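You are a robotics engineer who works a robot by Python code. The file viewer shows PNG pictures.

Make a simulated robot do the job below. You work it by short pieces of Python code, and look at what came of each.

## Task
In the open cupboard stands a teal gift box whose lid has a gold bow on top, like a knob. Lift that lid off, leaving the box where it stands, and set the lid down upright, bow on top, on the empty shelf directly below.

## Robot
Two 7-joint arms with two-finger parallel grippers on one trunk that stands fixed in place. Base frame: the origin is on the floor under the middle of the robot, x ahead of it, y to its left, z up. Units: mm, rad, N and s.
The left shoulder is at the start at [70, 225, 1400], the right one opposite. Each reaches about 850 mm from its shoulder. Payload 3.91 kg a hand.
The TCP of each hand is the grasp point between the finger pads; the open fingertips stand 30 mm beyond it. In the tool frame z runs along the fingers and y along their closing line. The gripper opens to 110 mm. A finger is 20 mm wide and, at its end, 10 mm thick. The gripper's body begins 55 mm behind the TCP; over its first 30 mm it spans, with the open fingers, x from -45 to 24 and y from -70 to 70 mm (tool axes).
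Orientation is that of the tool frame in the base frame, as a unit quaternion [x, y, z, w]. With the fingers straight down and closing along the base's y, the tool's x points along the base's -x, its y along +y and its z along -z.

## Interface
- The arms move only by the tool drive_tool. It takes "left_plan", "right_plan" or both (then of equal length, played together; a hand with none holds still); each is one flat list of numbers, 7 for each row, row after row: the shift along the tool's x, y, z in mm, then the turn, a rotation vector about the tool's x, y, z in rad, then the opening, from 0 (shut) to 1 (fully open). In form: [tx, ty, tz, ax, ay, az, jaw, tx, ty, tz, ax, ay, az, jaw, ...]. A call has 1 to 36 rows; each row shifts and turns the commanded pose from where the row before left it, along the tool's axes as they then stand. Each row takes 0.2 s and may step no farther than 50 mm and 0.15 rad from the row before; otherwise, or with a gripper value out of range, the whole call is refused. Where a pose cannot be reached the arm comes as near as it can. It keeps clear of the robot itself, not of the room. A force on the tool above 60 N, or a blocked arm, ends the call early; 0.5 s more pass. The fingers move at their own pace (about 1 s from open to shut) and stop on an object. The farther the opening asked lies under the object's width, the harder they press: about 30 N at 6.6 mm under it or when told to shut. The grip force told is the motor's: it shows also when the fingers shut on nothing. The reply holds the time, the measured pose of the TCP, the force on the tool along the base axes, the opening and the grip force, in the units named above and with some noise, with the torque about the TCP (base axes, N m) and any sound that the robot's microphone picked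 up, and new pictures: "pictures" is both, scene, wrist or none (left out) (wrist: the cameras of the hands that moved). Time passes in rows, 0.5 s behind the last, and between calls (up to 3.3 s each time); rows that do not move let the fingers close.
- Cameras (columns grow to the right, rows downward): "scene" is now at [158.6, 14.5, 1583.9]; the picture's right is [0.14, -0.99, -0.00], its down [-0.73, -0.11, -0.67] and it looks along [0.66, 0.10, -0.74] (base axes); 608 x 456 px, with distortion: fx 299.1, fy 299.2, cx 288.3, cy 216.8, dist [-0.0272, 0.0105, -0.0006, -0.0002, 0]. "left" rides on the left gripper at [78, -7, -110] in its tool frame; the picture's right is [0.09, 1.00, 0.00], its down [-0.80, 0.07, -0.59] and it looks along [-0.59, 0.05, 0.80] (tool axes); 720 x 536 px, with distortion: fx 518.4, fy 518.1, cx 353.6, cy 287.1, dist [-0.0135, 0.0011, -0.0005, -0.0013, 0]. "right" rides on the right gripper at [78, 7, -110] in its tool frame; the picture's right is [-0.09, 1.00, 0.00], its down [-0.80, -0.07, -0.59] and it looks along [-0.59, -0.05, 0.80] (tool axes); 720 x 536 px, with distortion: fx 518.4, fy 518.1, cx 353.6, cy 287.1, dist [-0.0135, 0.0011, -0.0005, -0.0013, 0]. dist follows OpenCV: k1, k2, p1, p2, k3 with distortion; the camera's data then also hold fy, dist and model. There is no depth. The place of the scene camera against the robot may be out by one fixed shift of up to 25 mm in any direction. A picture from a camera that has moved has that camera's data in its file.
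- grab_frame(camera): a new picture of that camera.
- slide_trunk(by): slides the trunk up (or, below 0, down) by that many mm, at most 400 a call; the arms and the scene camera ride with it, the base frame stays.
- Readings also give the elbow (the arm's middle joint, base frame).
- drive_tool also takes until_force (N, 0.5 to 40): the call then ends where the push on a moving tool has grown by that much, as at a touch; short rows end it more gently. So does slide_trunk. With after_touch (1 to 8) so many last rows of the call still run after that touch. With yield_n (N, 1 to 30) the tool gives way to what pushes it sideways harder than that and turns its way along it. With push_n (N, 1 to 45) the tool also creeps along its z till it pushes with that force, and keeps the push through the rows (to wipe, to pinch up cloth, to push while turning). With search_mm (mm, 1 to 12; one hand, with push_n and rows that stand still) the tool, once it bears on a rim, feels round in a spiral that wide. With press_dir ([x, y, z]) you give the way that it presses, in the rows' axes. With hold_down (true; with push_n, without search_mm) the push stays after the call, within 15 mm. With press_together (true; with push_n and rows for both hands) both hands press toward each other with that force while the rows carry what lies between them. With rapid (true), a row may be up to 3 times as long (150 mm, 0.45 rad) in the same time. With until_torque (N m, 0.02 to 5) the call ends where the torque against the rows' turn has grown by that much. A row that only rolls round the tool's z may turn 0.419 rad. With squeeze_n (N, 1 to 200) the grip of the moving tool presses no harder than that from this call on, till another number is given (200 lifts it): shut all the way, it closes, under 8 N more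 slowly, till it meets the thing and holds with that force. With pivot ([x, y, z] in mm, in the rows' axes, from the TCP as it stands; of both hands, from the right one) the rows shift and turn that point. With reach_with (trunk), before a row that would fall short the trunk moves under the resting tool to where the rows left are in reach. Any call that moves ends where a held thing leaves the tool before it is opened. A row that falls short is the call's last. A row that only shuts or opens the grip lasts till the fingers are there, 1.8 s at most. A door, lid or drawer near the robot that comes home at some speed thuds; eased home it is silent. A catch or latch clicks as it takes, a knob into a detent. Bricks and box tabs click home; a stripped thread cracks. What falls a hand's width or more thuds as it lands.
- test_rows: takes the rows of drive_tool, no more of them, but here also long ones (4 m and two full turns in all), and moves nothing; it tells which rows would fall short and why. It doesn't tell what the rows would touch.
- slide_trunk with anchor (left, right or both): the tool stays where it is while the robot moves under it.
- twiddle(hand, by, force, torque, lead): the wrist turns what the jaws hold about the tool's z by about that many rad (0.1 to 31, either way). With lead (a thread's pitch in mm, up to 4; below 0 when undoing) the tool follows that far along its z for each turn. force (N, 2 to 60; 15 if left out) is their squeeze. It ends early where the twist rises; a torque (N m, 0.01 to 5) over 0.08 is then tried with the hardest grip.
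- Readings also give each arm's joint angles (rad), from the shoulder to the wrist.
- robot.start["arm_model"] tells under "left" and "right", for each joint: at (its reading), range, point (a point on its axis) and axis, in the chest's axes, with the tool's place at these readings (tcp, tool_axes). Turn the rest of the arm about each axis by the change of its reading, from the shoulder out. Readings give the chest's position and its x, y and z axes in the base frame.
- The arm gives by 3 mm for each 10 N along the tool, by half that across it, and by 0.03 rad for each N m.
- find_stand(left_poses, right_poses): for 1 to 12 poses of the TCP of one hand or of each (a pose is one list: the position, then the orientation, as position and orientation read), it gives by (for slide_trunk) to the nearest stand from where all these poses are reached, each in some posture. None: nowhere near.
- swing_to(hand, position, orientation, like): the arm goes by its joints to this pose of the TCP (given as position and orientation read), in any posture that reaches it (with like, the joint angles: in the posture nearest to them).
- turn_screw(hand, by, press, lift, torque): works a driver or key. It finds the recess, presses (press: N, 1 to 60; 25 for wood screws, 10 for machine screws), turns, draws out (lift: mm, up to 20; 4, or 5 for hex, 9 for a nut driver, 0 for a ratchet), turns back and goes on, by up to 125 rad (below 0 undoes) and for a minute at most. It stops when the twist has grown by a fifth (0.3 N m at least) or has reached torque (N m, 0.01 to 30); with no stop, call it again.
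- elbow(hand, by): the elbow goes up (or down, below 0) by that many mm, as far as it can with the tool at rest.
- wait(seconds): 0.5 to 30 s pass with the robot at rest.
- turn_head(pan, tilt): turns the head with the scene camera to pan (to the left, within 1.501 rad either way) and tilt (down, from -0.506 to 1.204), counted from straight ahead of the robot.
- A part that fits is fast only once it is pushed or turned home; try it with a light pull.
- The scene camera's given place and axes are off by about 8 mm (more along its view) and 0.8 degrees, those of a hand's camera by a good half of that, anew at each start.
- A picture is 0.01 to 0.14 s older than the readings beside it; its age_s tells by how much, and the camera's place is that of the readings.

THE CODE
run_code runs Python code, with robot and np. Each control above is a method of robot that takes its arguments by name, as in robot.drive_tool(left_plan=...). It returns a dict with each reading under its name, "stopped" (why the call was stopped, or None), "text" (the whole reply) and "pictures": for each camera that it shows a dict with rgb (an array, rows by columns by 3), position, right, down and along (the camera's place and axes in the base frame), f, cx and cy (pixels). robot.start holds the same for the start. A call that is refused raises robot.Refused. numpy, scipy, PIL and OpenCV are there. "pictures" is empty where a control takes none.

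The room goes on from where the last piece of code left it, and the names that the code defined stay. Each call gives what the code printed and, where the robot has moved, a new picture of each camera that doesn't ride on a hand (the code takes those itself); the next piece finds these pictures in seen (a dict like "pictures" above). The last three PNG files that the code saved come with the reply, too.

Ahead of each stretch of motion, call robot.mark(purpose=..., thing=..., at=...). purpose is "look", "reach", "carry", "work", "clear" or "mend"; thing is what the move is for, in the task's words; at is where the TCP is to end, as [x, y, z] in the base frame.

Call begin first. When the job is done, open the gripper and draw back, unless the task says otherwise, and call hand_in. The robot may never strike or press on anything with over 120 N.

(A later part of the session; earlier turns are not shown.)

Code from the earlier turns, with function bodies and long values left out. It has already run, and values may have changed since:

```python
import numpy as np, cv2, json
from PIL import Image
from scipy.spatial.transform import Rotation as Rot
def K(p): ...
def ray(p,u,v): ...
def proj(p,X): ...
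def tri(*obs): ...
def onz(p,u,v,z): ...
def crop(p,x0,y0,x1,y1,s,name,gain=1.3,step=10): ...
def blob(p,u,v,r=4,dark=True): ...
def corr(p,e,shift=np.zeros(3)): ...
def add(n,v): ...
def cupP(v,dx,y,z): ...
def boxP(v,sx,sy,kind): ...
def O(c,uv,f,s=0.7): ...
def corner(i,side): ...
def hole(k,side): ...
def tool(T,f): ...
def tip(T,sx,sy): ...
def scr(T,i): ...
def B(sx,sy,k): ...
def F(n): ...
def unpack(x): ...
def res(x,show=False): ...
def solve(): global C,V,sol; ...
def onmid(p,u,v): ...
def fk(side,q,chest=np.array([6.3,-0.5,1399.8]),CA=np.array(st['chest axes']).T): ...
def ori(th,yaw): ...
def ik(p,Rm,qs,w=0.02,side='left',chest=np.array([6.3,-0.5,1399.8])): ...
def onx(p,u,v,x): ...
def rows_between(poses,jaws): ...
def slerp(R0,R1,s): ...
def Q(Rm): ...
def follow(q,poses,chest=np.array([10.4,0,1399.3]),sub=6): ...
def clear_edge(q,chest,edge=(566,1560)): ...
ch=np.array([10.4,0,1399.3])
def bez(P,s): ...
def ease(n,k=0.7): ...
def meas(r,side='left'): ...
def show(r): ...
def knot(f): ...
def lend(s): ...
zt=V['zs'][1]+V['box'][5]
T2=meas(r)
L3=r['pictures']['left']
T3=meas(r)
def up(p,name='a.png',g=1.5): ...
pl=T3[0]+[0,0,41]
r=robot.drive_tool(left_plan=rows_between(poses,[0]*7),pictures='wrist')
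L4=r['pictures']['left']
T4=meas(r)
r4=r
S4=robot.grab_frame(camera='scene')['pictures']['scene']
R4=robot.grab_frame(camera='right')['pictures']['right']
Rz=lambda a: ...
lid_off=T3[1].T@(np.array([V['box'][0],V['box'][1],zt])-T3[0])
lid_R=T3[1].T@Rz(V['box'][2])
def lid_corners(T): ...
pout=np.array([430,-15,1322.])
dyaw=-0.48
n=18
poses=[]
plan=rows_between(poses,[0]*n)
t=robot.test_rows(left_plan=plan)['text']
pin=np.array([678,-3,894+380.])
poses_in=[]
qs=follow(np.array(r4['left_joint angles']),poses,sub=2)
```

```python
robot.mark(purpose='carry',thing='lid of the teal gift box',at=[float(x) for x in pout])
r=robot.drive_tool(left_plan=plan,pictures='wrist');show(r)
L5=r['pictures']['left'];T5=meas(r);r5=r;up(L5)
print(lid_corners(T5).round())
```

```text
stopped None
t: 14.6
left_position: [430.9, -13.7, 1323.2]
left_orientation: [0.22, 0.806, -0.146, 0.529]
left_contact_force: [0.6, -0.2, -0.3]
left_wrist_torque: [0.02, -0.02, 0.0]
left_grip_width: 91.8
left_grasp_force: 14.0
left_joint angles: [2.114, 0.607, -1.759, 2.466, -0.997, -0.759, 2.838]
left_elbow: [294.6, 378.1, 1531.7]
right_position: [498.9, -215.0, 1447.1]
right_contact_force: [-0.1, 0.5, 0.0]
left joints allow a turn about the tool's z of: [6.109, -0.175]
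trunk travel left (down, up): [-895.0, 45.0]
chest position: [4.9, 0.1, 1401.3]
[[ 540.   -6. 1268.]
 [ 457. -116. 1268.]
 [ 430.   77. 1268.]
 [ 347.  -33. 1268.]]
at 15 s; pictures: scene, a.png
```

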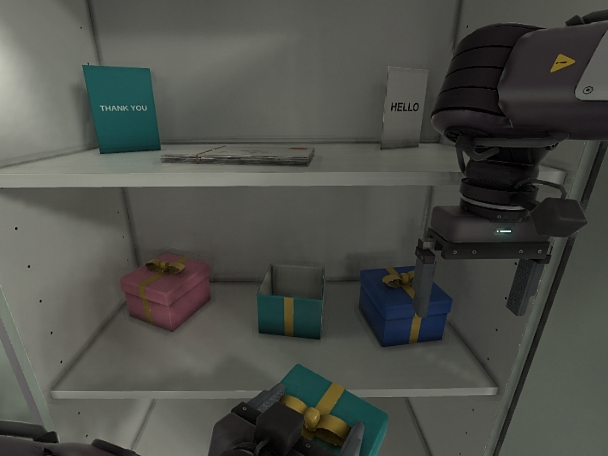

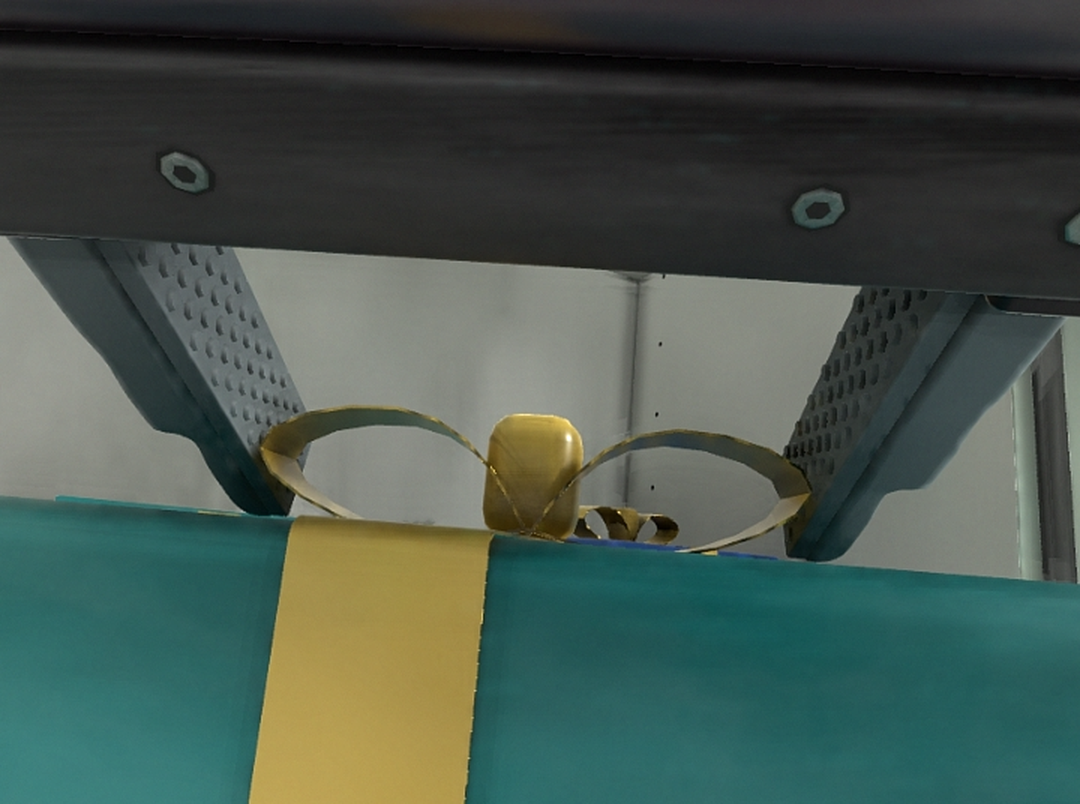

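```python
S5=robot.grab_frame(camera='scene')['pictures']['scene'];S5c=corr(S5,V['eS'],V['sh'])
far=onz(S5c,297,363,lid_corners(T5)[0,2]+31);print('far corner',far,'shelf edge',onz(S5c,297,389,V['zs'][1]))
if far[0]<552:
    robot.mark(purpose='carry',thing='lid of the teal gift box',at=[float(x) for x in T5[0]-[0,0,380]])
    r=robot.slide_trunk(by=-380);show(r);T6=meas(r);r6=r
    L6=robot.grab_frame(camera='left')['pictures']['left'];up(L6)
    S6=robot.grab_frame(camera='scene')['pictures']['scene']
    Image.fromarray(np.clip(S6['rgb']*1.4,0,255).astype(np.uint8)).resize((1216,912),Image.LANCZOS).save('b.png')
    R6=robot.grab_frame(camera='right')['pictures']['right'];Image.fromarray(R6['rgb']).save('c.png')
```

```text
far corner [ 537.    -6.1 1298.8] shelf edge [ 568.5   -7.8 1208.8]
stopped None
t: 19.8
left_position: [430.5, -14.6, 943.3]
left_orientation: [0.221, 0.806, -0.147, 0.529]
left_contact_force: [0.7, 0.4, -0.6]
left_wrist_torque: [0.0, 0.0, -0.02]
left_grip_width: 91.8
left_grasp_force: 13.4
left_joint angles: [2.11, 0.611, -1.761, 2.463, -0.99, -0.759, 2.827]
left_elbow: [295.0, 381.3, 1153.6]
right_position: [500.0, -215.4, 1066.8]
right_contact_force: [-0.1, -0.3, 0.6]
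trunk travel left (down, up): [-515.0, 425.0]
chest position: [3.6, 0.1, 1022.4]
at 20 s; pictures: scene, a.png, b.png, c.png
```

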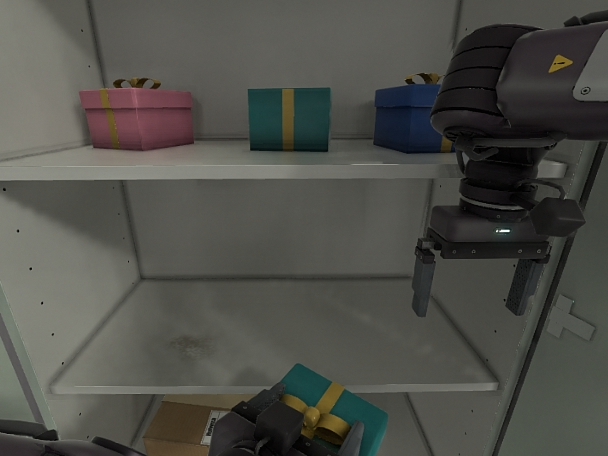

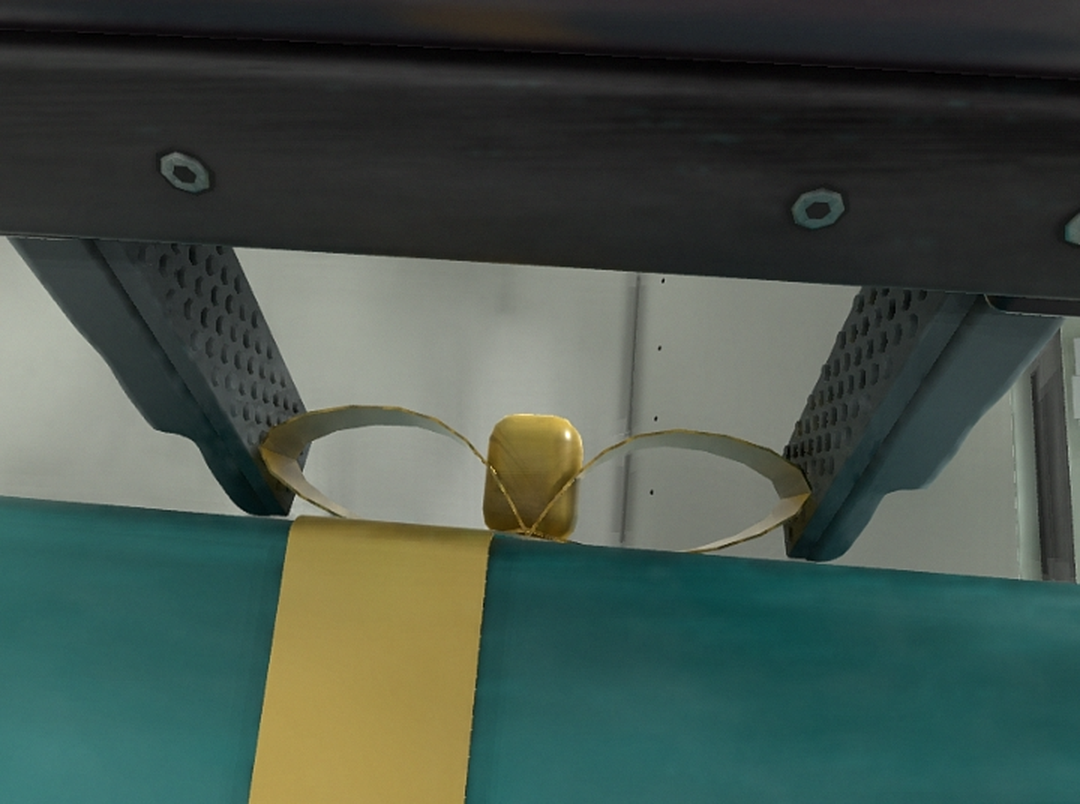

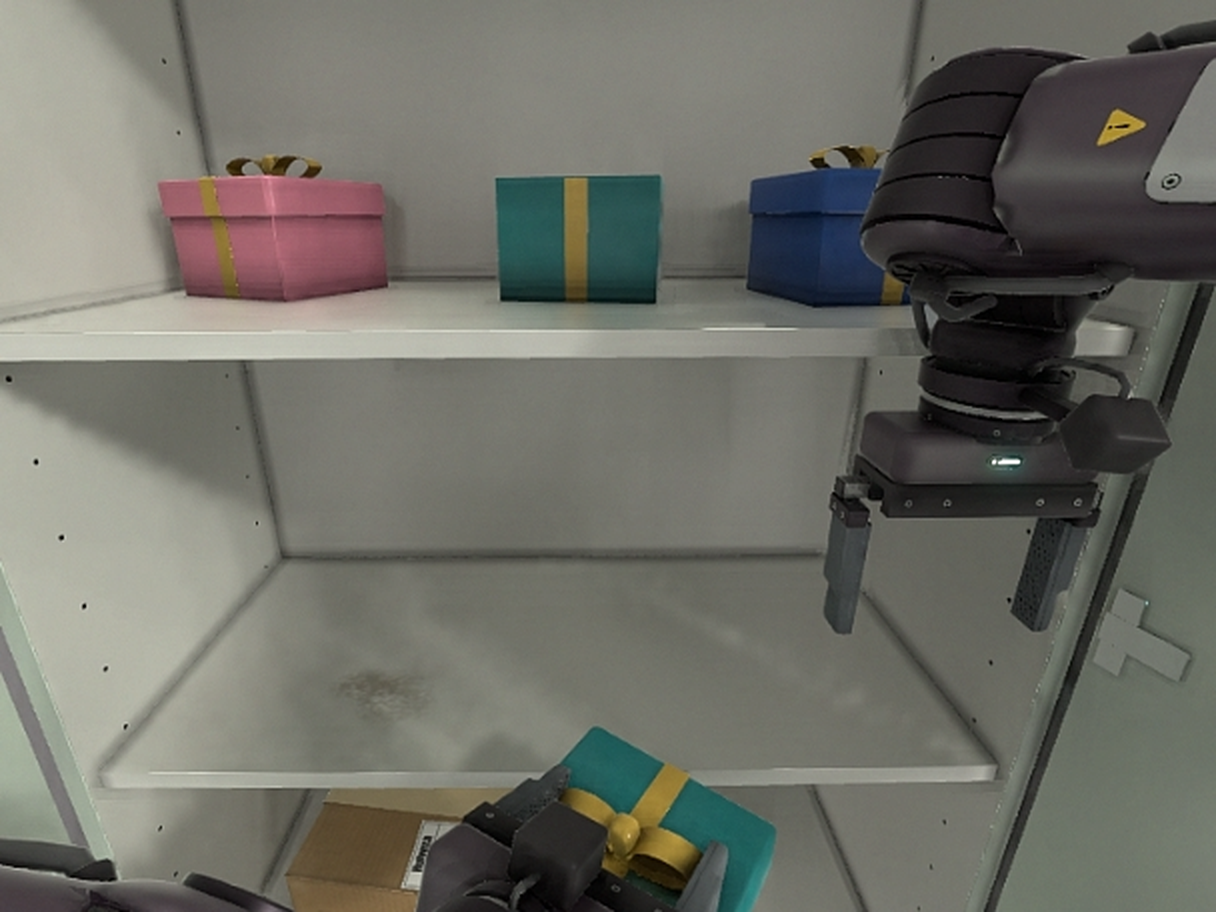

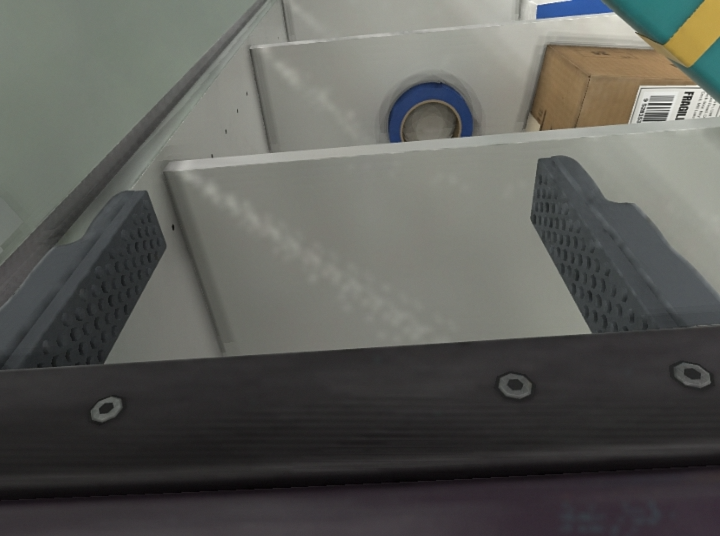

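```python
S6c=corr(S6,V['eS'],V['sh']);R6c=corr(R6,V['eR'])
e1=onx(S6c,240,385.3,566.3);e2=onx(R6c,164,172,566.3);print(e1,e2,'box shelf',onx(S6c,290,165,566.3), tri((S6c,497.7,382.7),(R6c,164,172)))
zs=V['zs'][2]
drop=T3[0][2]-(zt-31.06);print('tcp above lid bottom',drop)
pin=np.array([678,-4,zs+drop+9])
n=16;poses=[]
for s in ease(n,0.9):
    u=np.clip(s/0.92,0,1)
    poses.append((bez([T6[0],[540,-10,935],[665,-4,932],pin],s),slerp(T6[1],T3[1],3*u*u-2*u**3)))
plan=rows_between(poses,[0]*n)
t=robot.test_rows(left_plan=plan)['text'];print(t)
print(lid_corners(poses[-1]).round())
if t.startswith('every') and abs(e1[2]-zs)<5:
    robot.mark(purpose='carry',thing='lid of the teal gift box, to the empty shelf below',at=[float(x) for x in pin])
    r=robot.drive_tool(left_plan=plan,pictures='wrist');show(r);T7=meas(r);r7=r
    up(r['pictures']['left']);print(lid_corners(T7).round(1))
    R7=robot.grab_frame(camera='right')['pictures']['right'];up(R7,'c.png',1.2)
```

```text
[566.  88. 840.] [ 566. -347.  844.] box shelf [ 566.    4. 1207.] (array([ 570.9, -351.8,  832.9]), [0.3, 0.3])
tcp above lid bottom 55.381881120085836
every row is in reach
[[771.  53. 848.]
 [749. -83. 848.]
 [635.  76. 848.]
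 [613. -60. 848.]]
stopped None
t: 23.2
left_position: [676.9, -2.5, 901.7]
left_orientation: [0.018, 0.836, -0.011, 0.548]
left_contact_force: [0.5, -0.2, -0.8]
left_wrist_torque: [0.0, 0.02, -0.01]
left_grip_width: 91.8
left_grasp_force: 13.4
left_joint angles: [1.824, 0.286, -1.831, 1.552, -0.892, -0.829, 2.615]
left_elbow: [356.6, 293.7, 1089.2]
right_position: [500.0, -215.9, 1066.3]
right_contact_force: [0.7, -0.2, -0.4]
left joints allow a turn about the tool's z of: [6.283, -3.316]
trunk travel left (down, up): [-515.0, 425.0]
chest position: [4.5, -0.1, 1019.7]
[[769.5  55.8 846.3]
 [748.4 -80.5 846.1]
 [633.1  76.9 846.6]
 [612.  -59.4 846.4]]
at 23 s; pictures: scene, a.png, c.png
```

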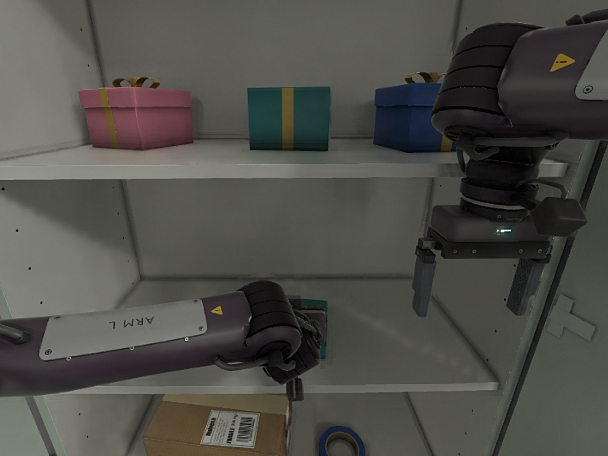

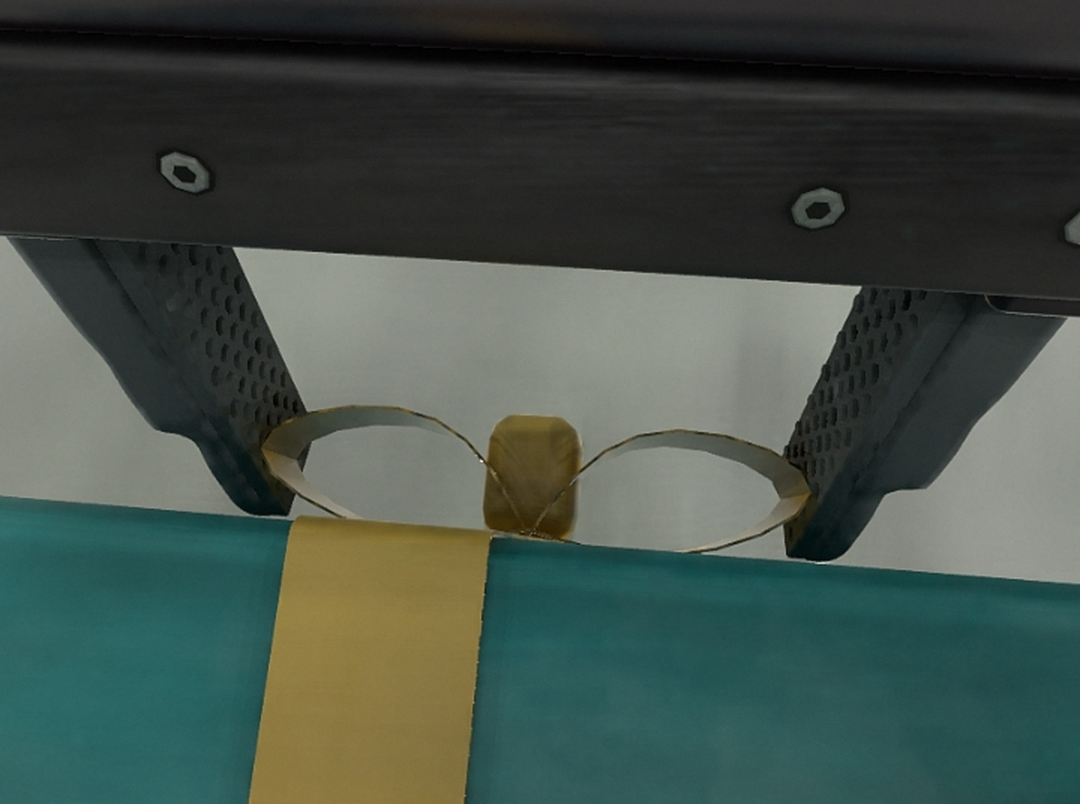

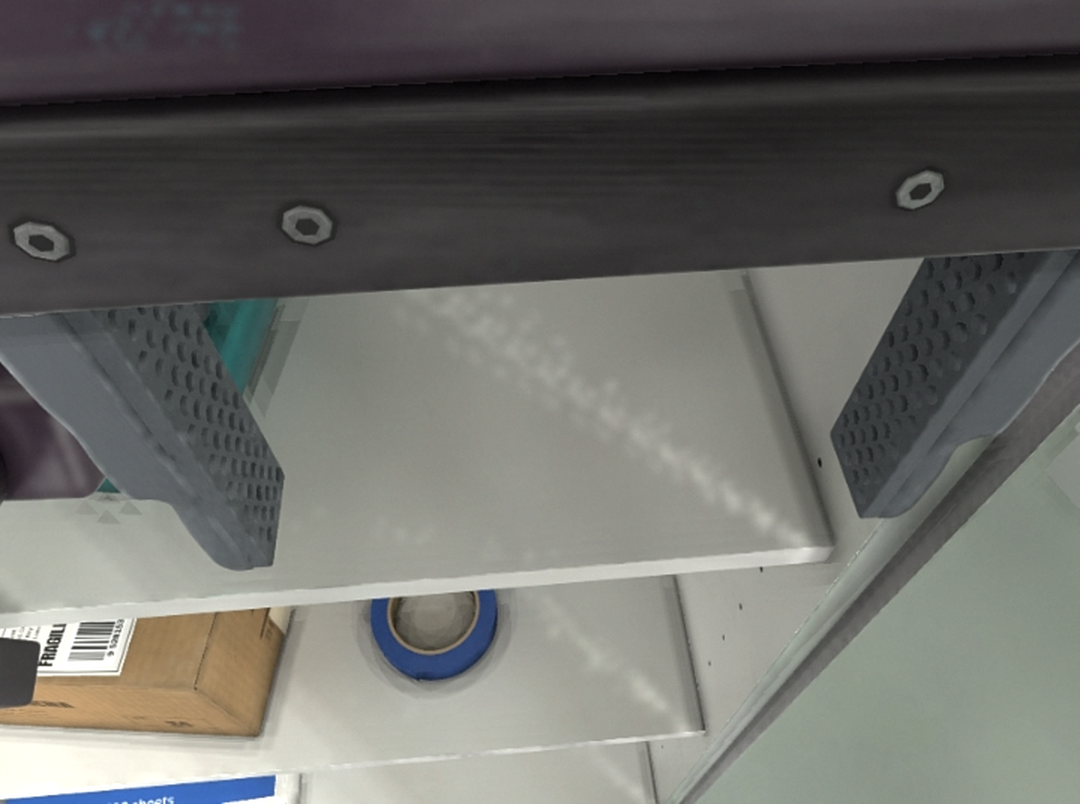

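```python
d=T7[1].T@np.array([0,0,-1.5])
robot.mark(purpose='carry',thing='lid of the teal gift box, set down on the empty shelf below',at=[float(T7[0][0]),float(T7[0][1]),float(zs+drop)])
r=robot.drive_tool(left_plan=[float(x) for x in list(d)+[0,0,0,0]]*10,until_force=2.5,pictures='wrist');show(r);T8=meas(r);r8=r
up(r['pictures']['left']);print(lid_corners(T8).round(1))
```

```text
stopped stopped in row 10 (left hand): the force on the tool changed by as much as was asked; the commanded pose now lies on the row's line, as far along as the tool got
t: 25.9
left_position: [678.1, -3.6, 891.5]
left_orientation: [0.019, 0.836, -0.012, 0.548]
left_contact_force: [0.1, 0.0, -0.2]
left_wrist_torque: [-0.04, -0.05, 0.02]
left_grip_width: 91.8
left_grasp_force: 13.5
left_joint angles: [1.803, 0.281, -1.843, 1.545, -0.862, -0.845, 2.601]
left_elbow: [356.2, 286.6, 1084.1]
right_position: [499.9, -216.1, 1067.0]
right_contact_force: [-0.6, 0.2, 0.0]
left joints allow a turn about the tool's z of: [6.283, -3.142]
trunk travel left (down, up): [-517.0, 423.0]
chest position: [4.4, 0.0, 1019.7]
stopped in row 10 (left hand): the force on the tool changed by as much as was asked; the commanded pose now lies on the row's line, as far along as the tool got
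[[770.8  54.4 836.1]
 [749.3 -81.9 836. ]
 [634.5  75.9 836.3]
 [613.  -60.4 836.2]]
at 26 s; pictures: scene, a.png
```

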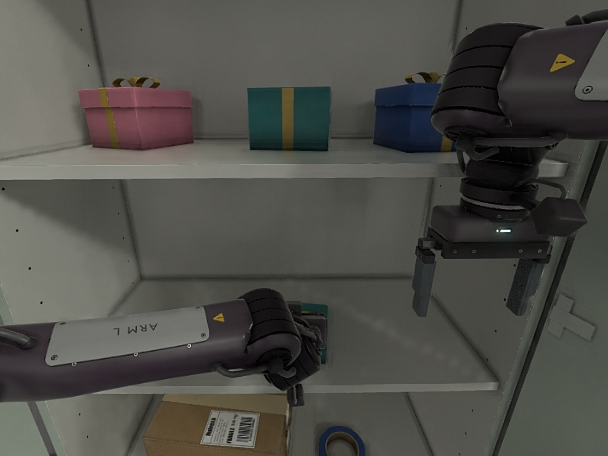

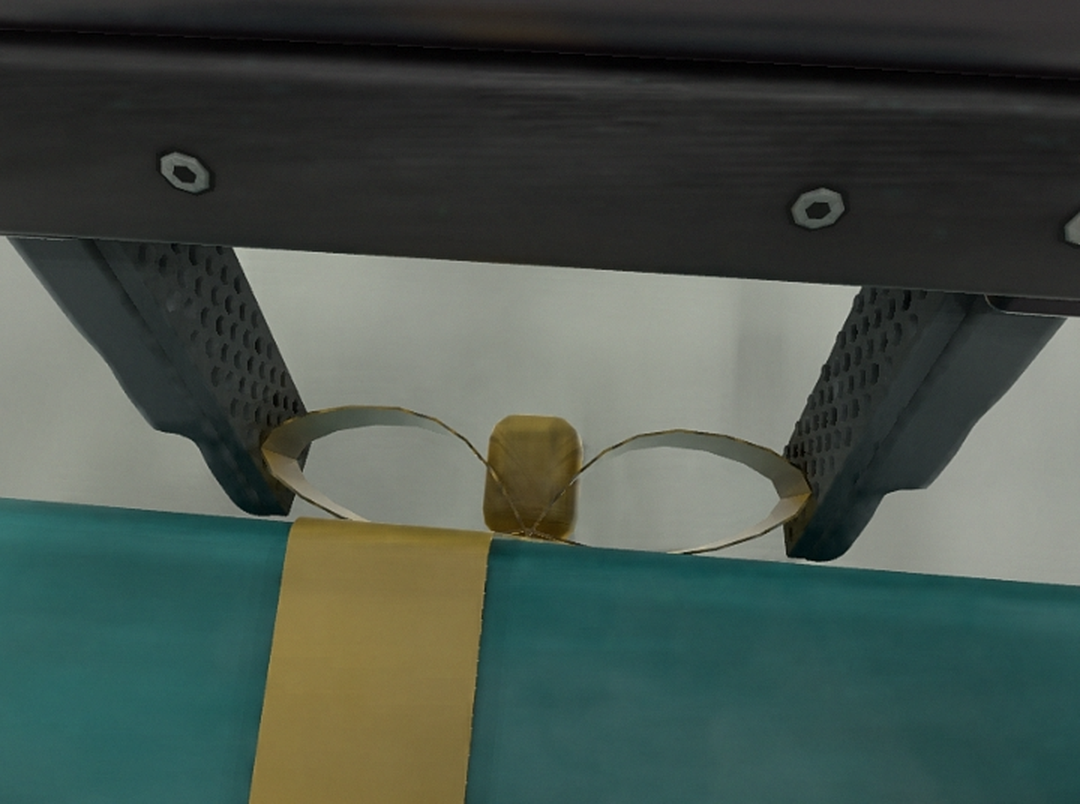

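```python
pend=np.array([525,8,965.]);n=11;poses=[]
for s in ease(n,0.9):
    u=np.clip((s-0.3)/0.7,0,1)
    poses.append((bez([T8[0],T8[0]-T8[1][:,2]*75,pend],s),Rz(-0.33*(3*u*u-2*u**3))@T8[1]))
plan=[0,0,0,0,0,0,1]+rows_between(poses,[1]*n)
t=robot.test_rows(left_plan=plan)['text'];print(t)
if t.startswith('every'):
    robot.mark(purpose='clear',thing='lid of the teal gift box',at=[float(x) for x in pend])
    r=robot.drive_tool(left_plan=plan,pictures='wrist');show(r);T9=meas(r)
    up(r['pictures']['left'])
    S9=robot.grab_frame(camera='scene')['pictures']['scene']
    Image.fromarray(np.clip(S9['rgb']*1.4,0,255).astype(np.uint8)).resize((1216,912),Image.LANCZOS).save('b.png')
```

```text
every row is in reach
stopped None
t: 29.8
left_position: [523.5, 9.2, 964.2]
left_orientation: [0.156, 0.822, -0.102, 0.538]
left_contact_force: [0.5, -0.1, 0.1]
left_wrist_torque: [-0.02, 0.03, -0.03]
left_grip_width: 110.0
left_grasp_force: 0.0
left_joint angles: [1.885, 0.663, -1.593, 2.197, -1.033, -0.754, 2.585]
left_elbow: [306.8, 390.4, 1098.4]
right_position: [499.8, -215.6, 1067.2]
right_contact_force: [-0.6, 0.3, -0.4]
left joints allow a turn about the tool's z of: [6.109, -0.524]
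trunk travel left (down, up): [-517.0, 423.0]
chest position: [3.7, -0.7, 1022.4]
at 30 s; pictures: scene, a.png, b.png
```

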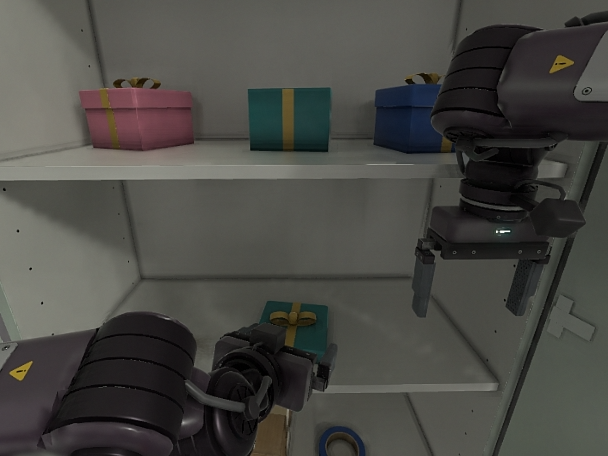

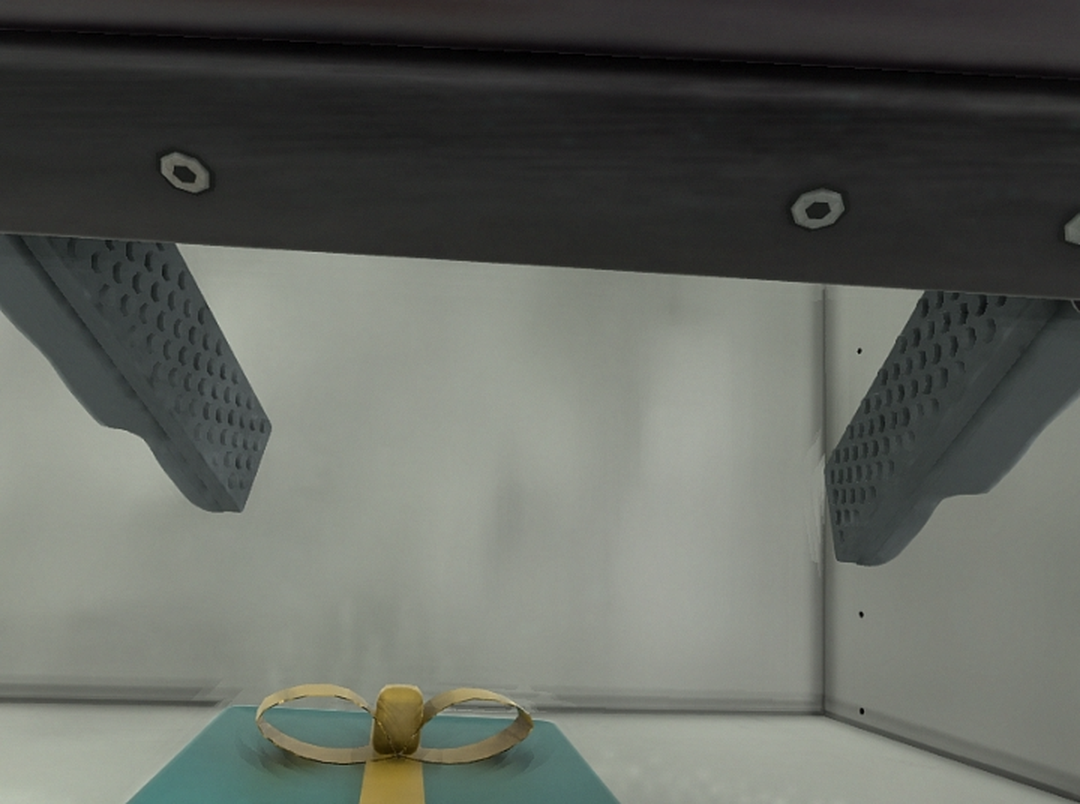

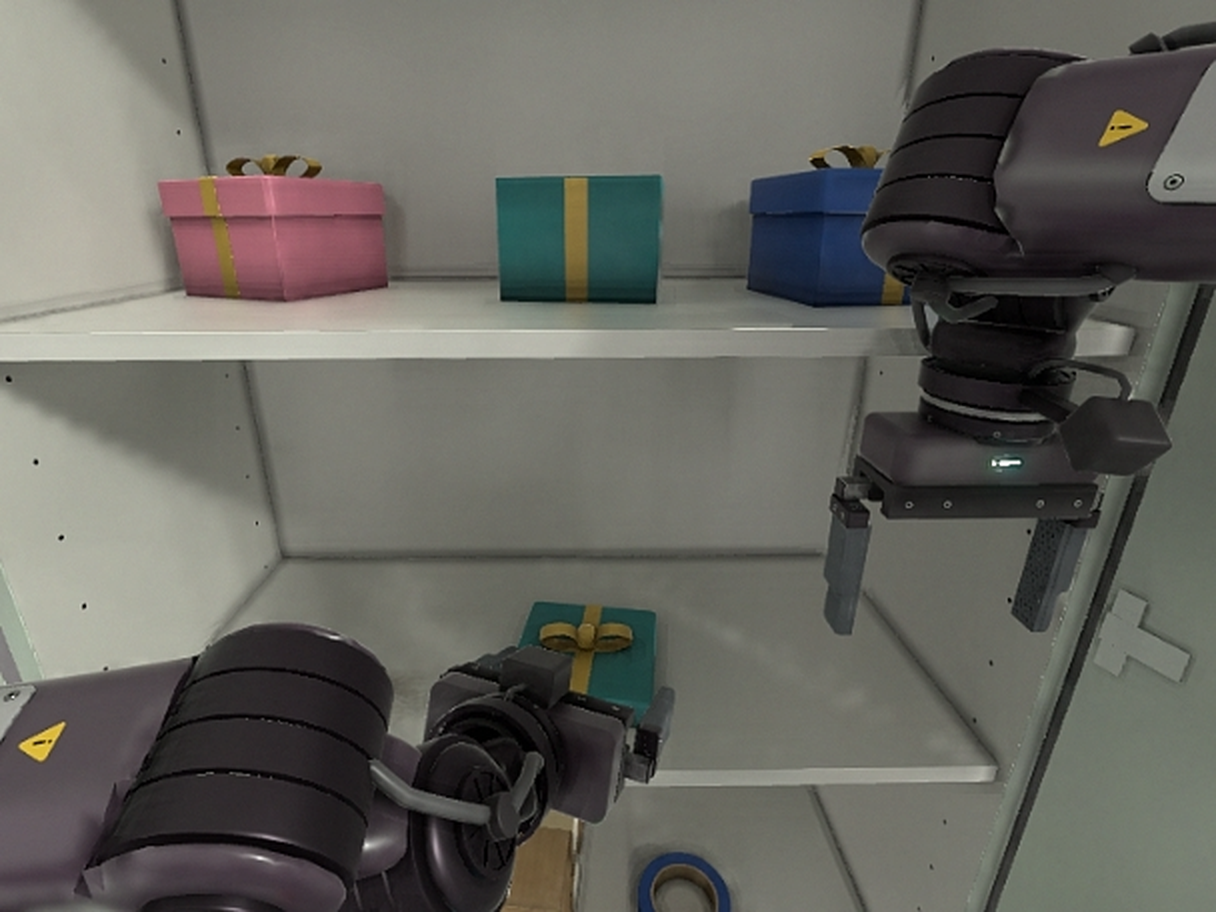

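```python
S9c=corr(S9,V['eS'],V['sh']);L9c=corr(r['pictures']['left'],V['eL'])
print('knot now',tri((S9c,293,318),(L9c,719-399/1.5,535-720/1.5)))
print('lid back corners',onz(S9c,266.5,300.5,868),onz(S9c,328.5,305,868))
print('box corners predicted',proj(S9c,[boxP(V,-1,1,'b'),boxP(V,-1,-1,'b')]).round(1),'seen (250,150),(328.5,151.5)')
```

```text
knot now (array([691. ,  -3.4, 877.3]), [0.2, 0.2])
lid back corners [763.6  55.  868. ] [745.6 -82.4 868. ]
box corners predicted [[250.1 149.8]
 [327.7 151.1]] seen (250,150),(328.5,151.5)
at 30 s; pictures: none, as the robot has not moved
```

Request:
hand_in()

```text
Handed in.
```

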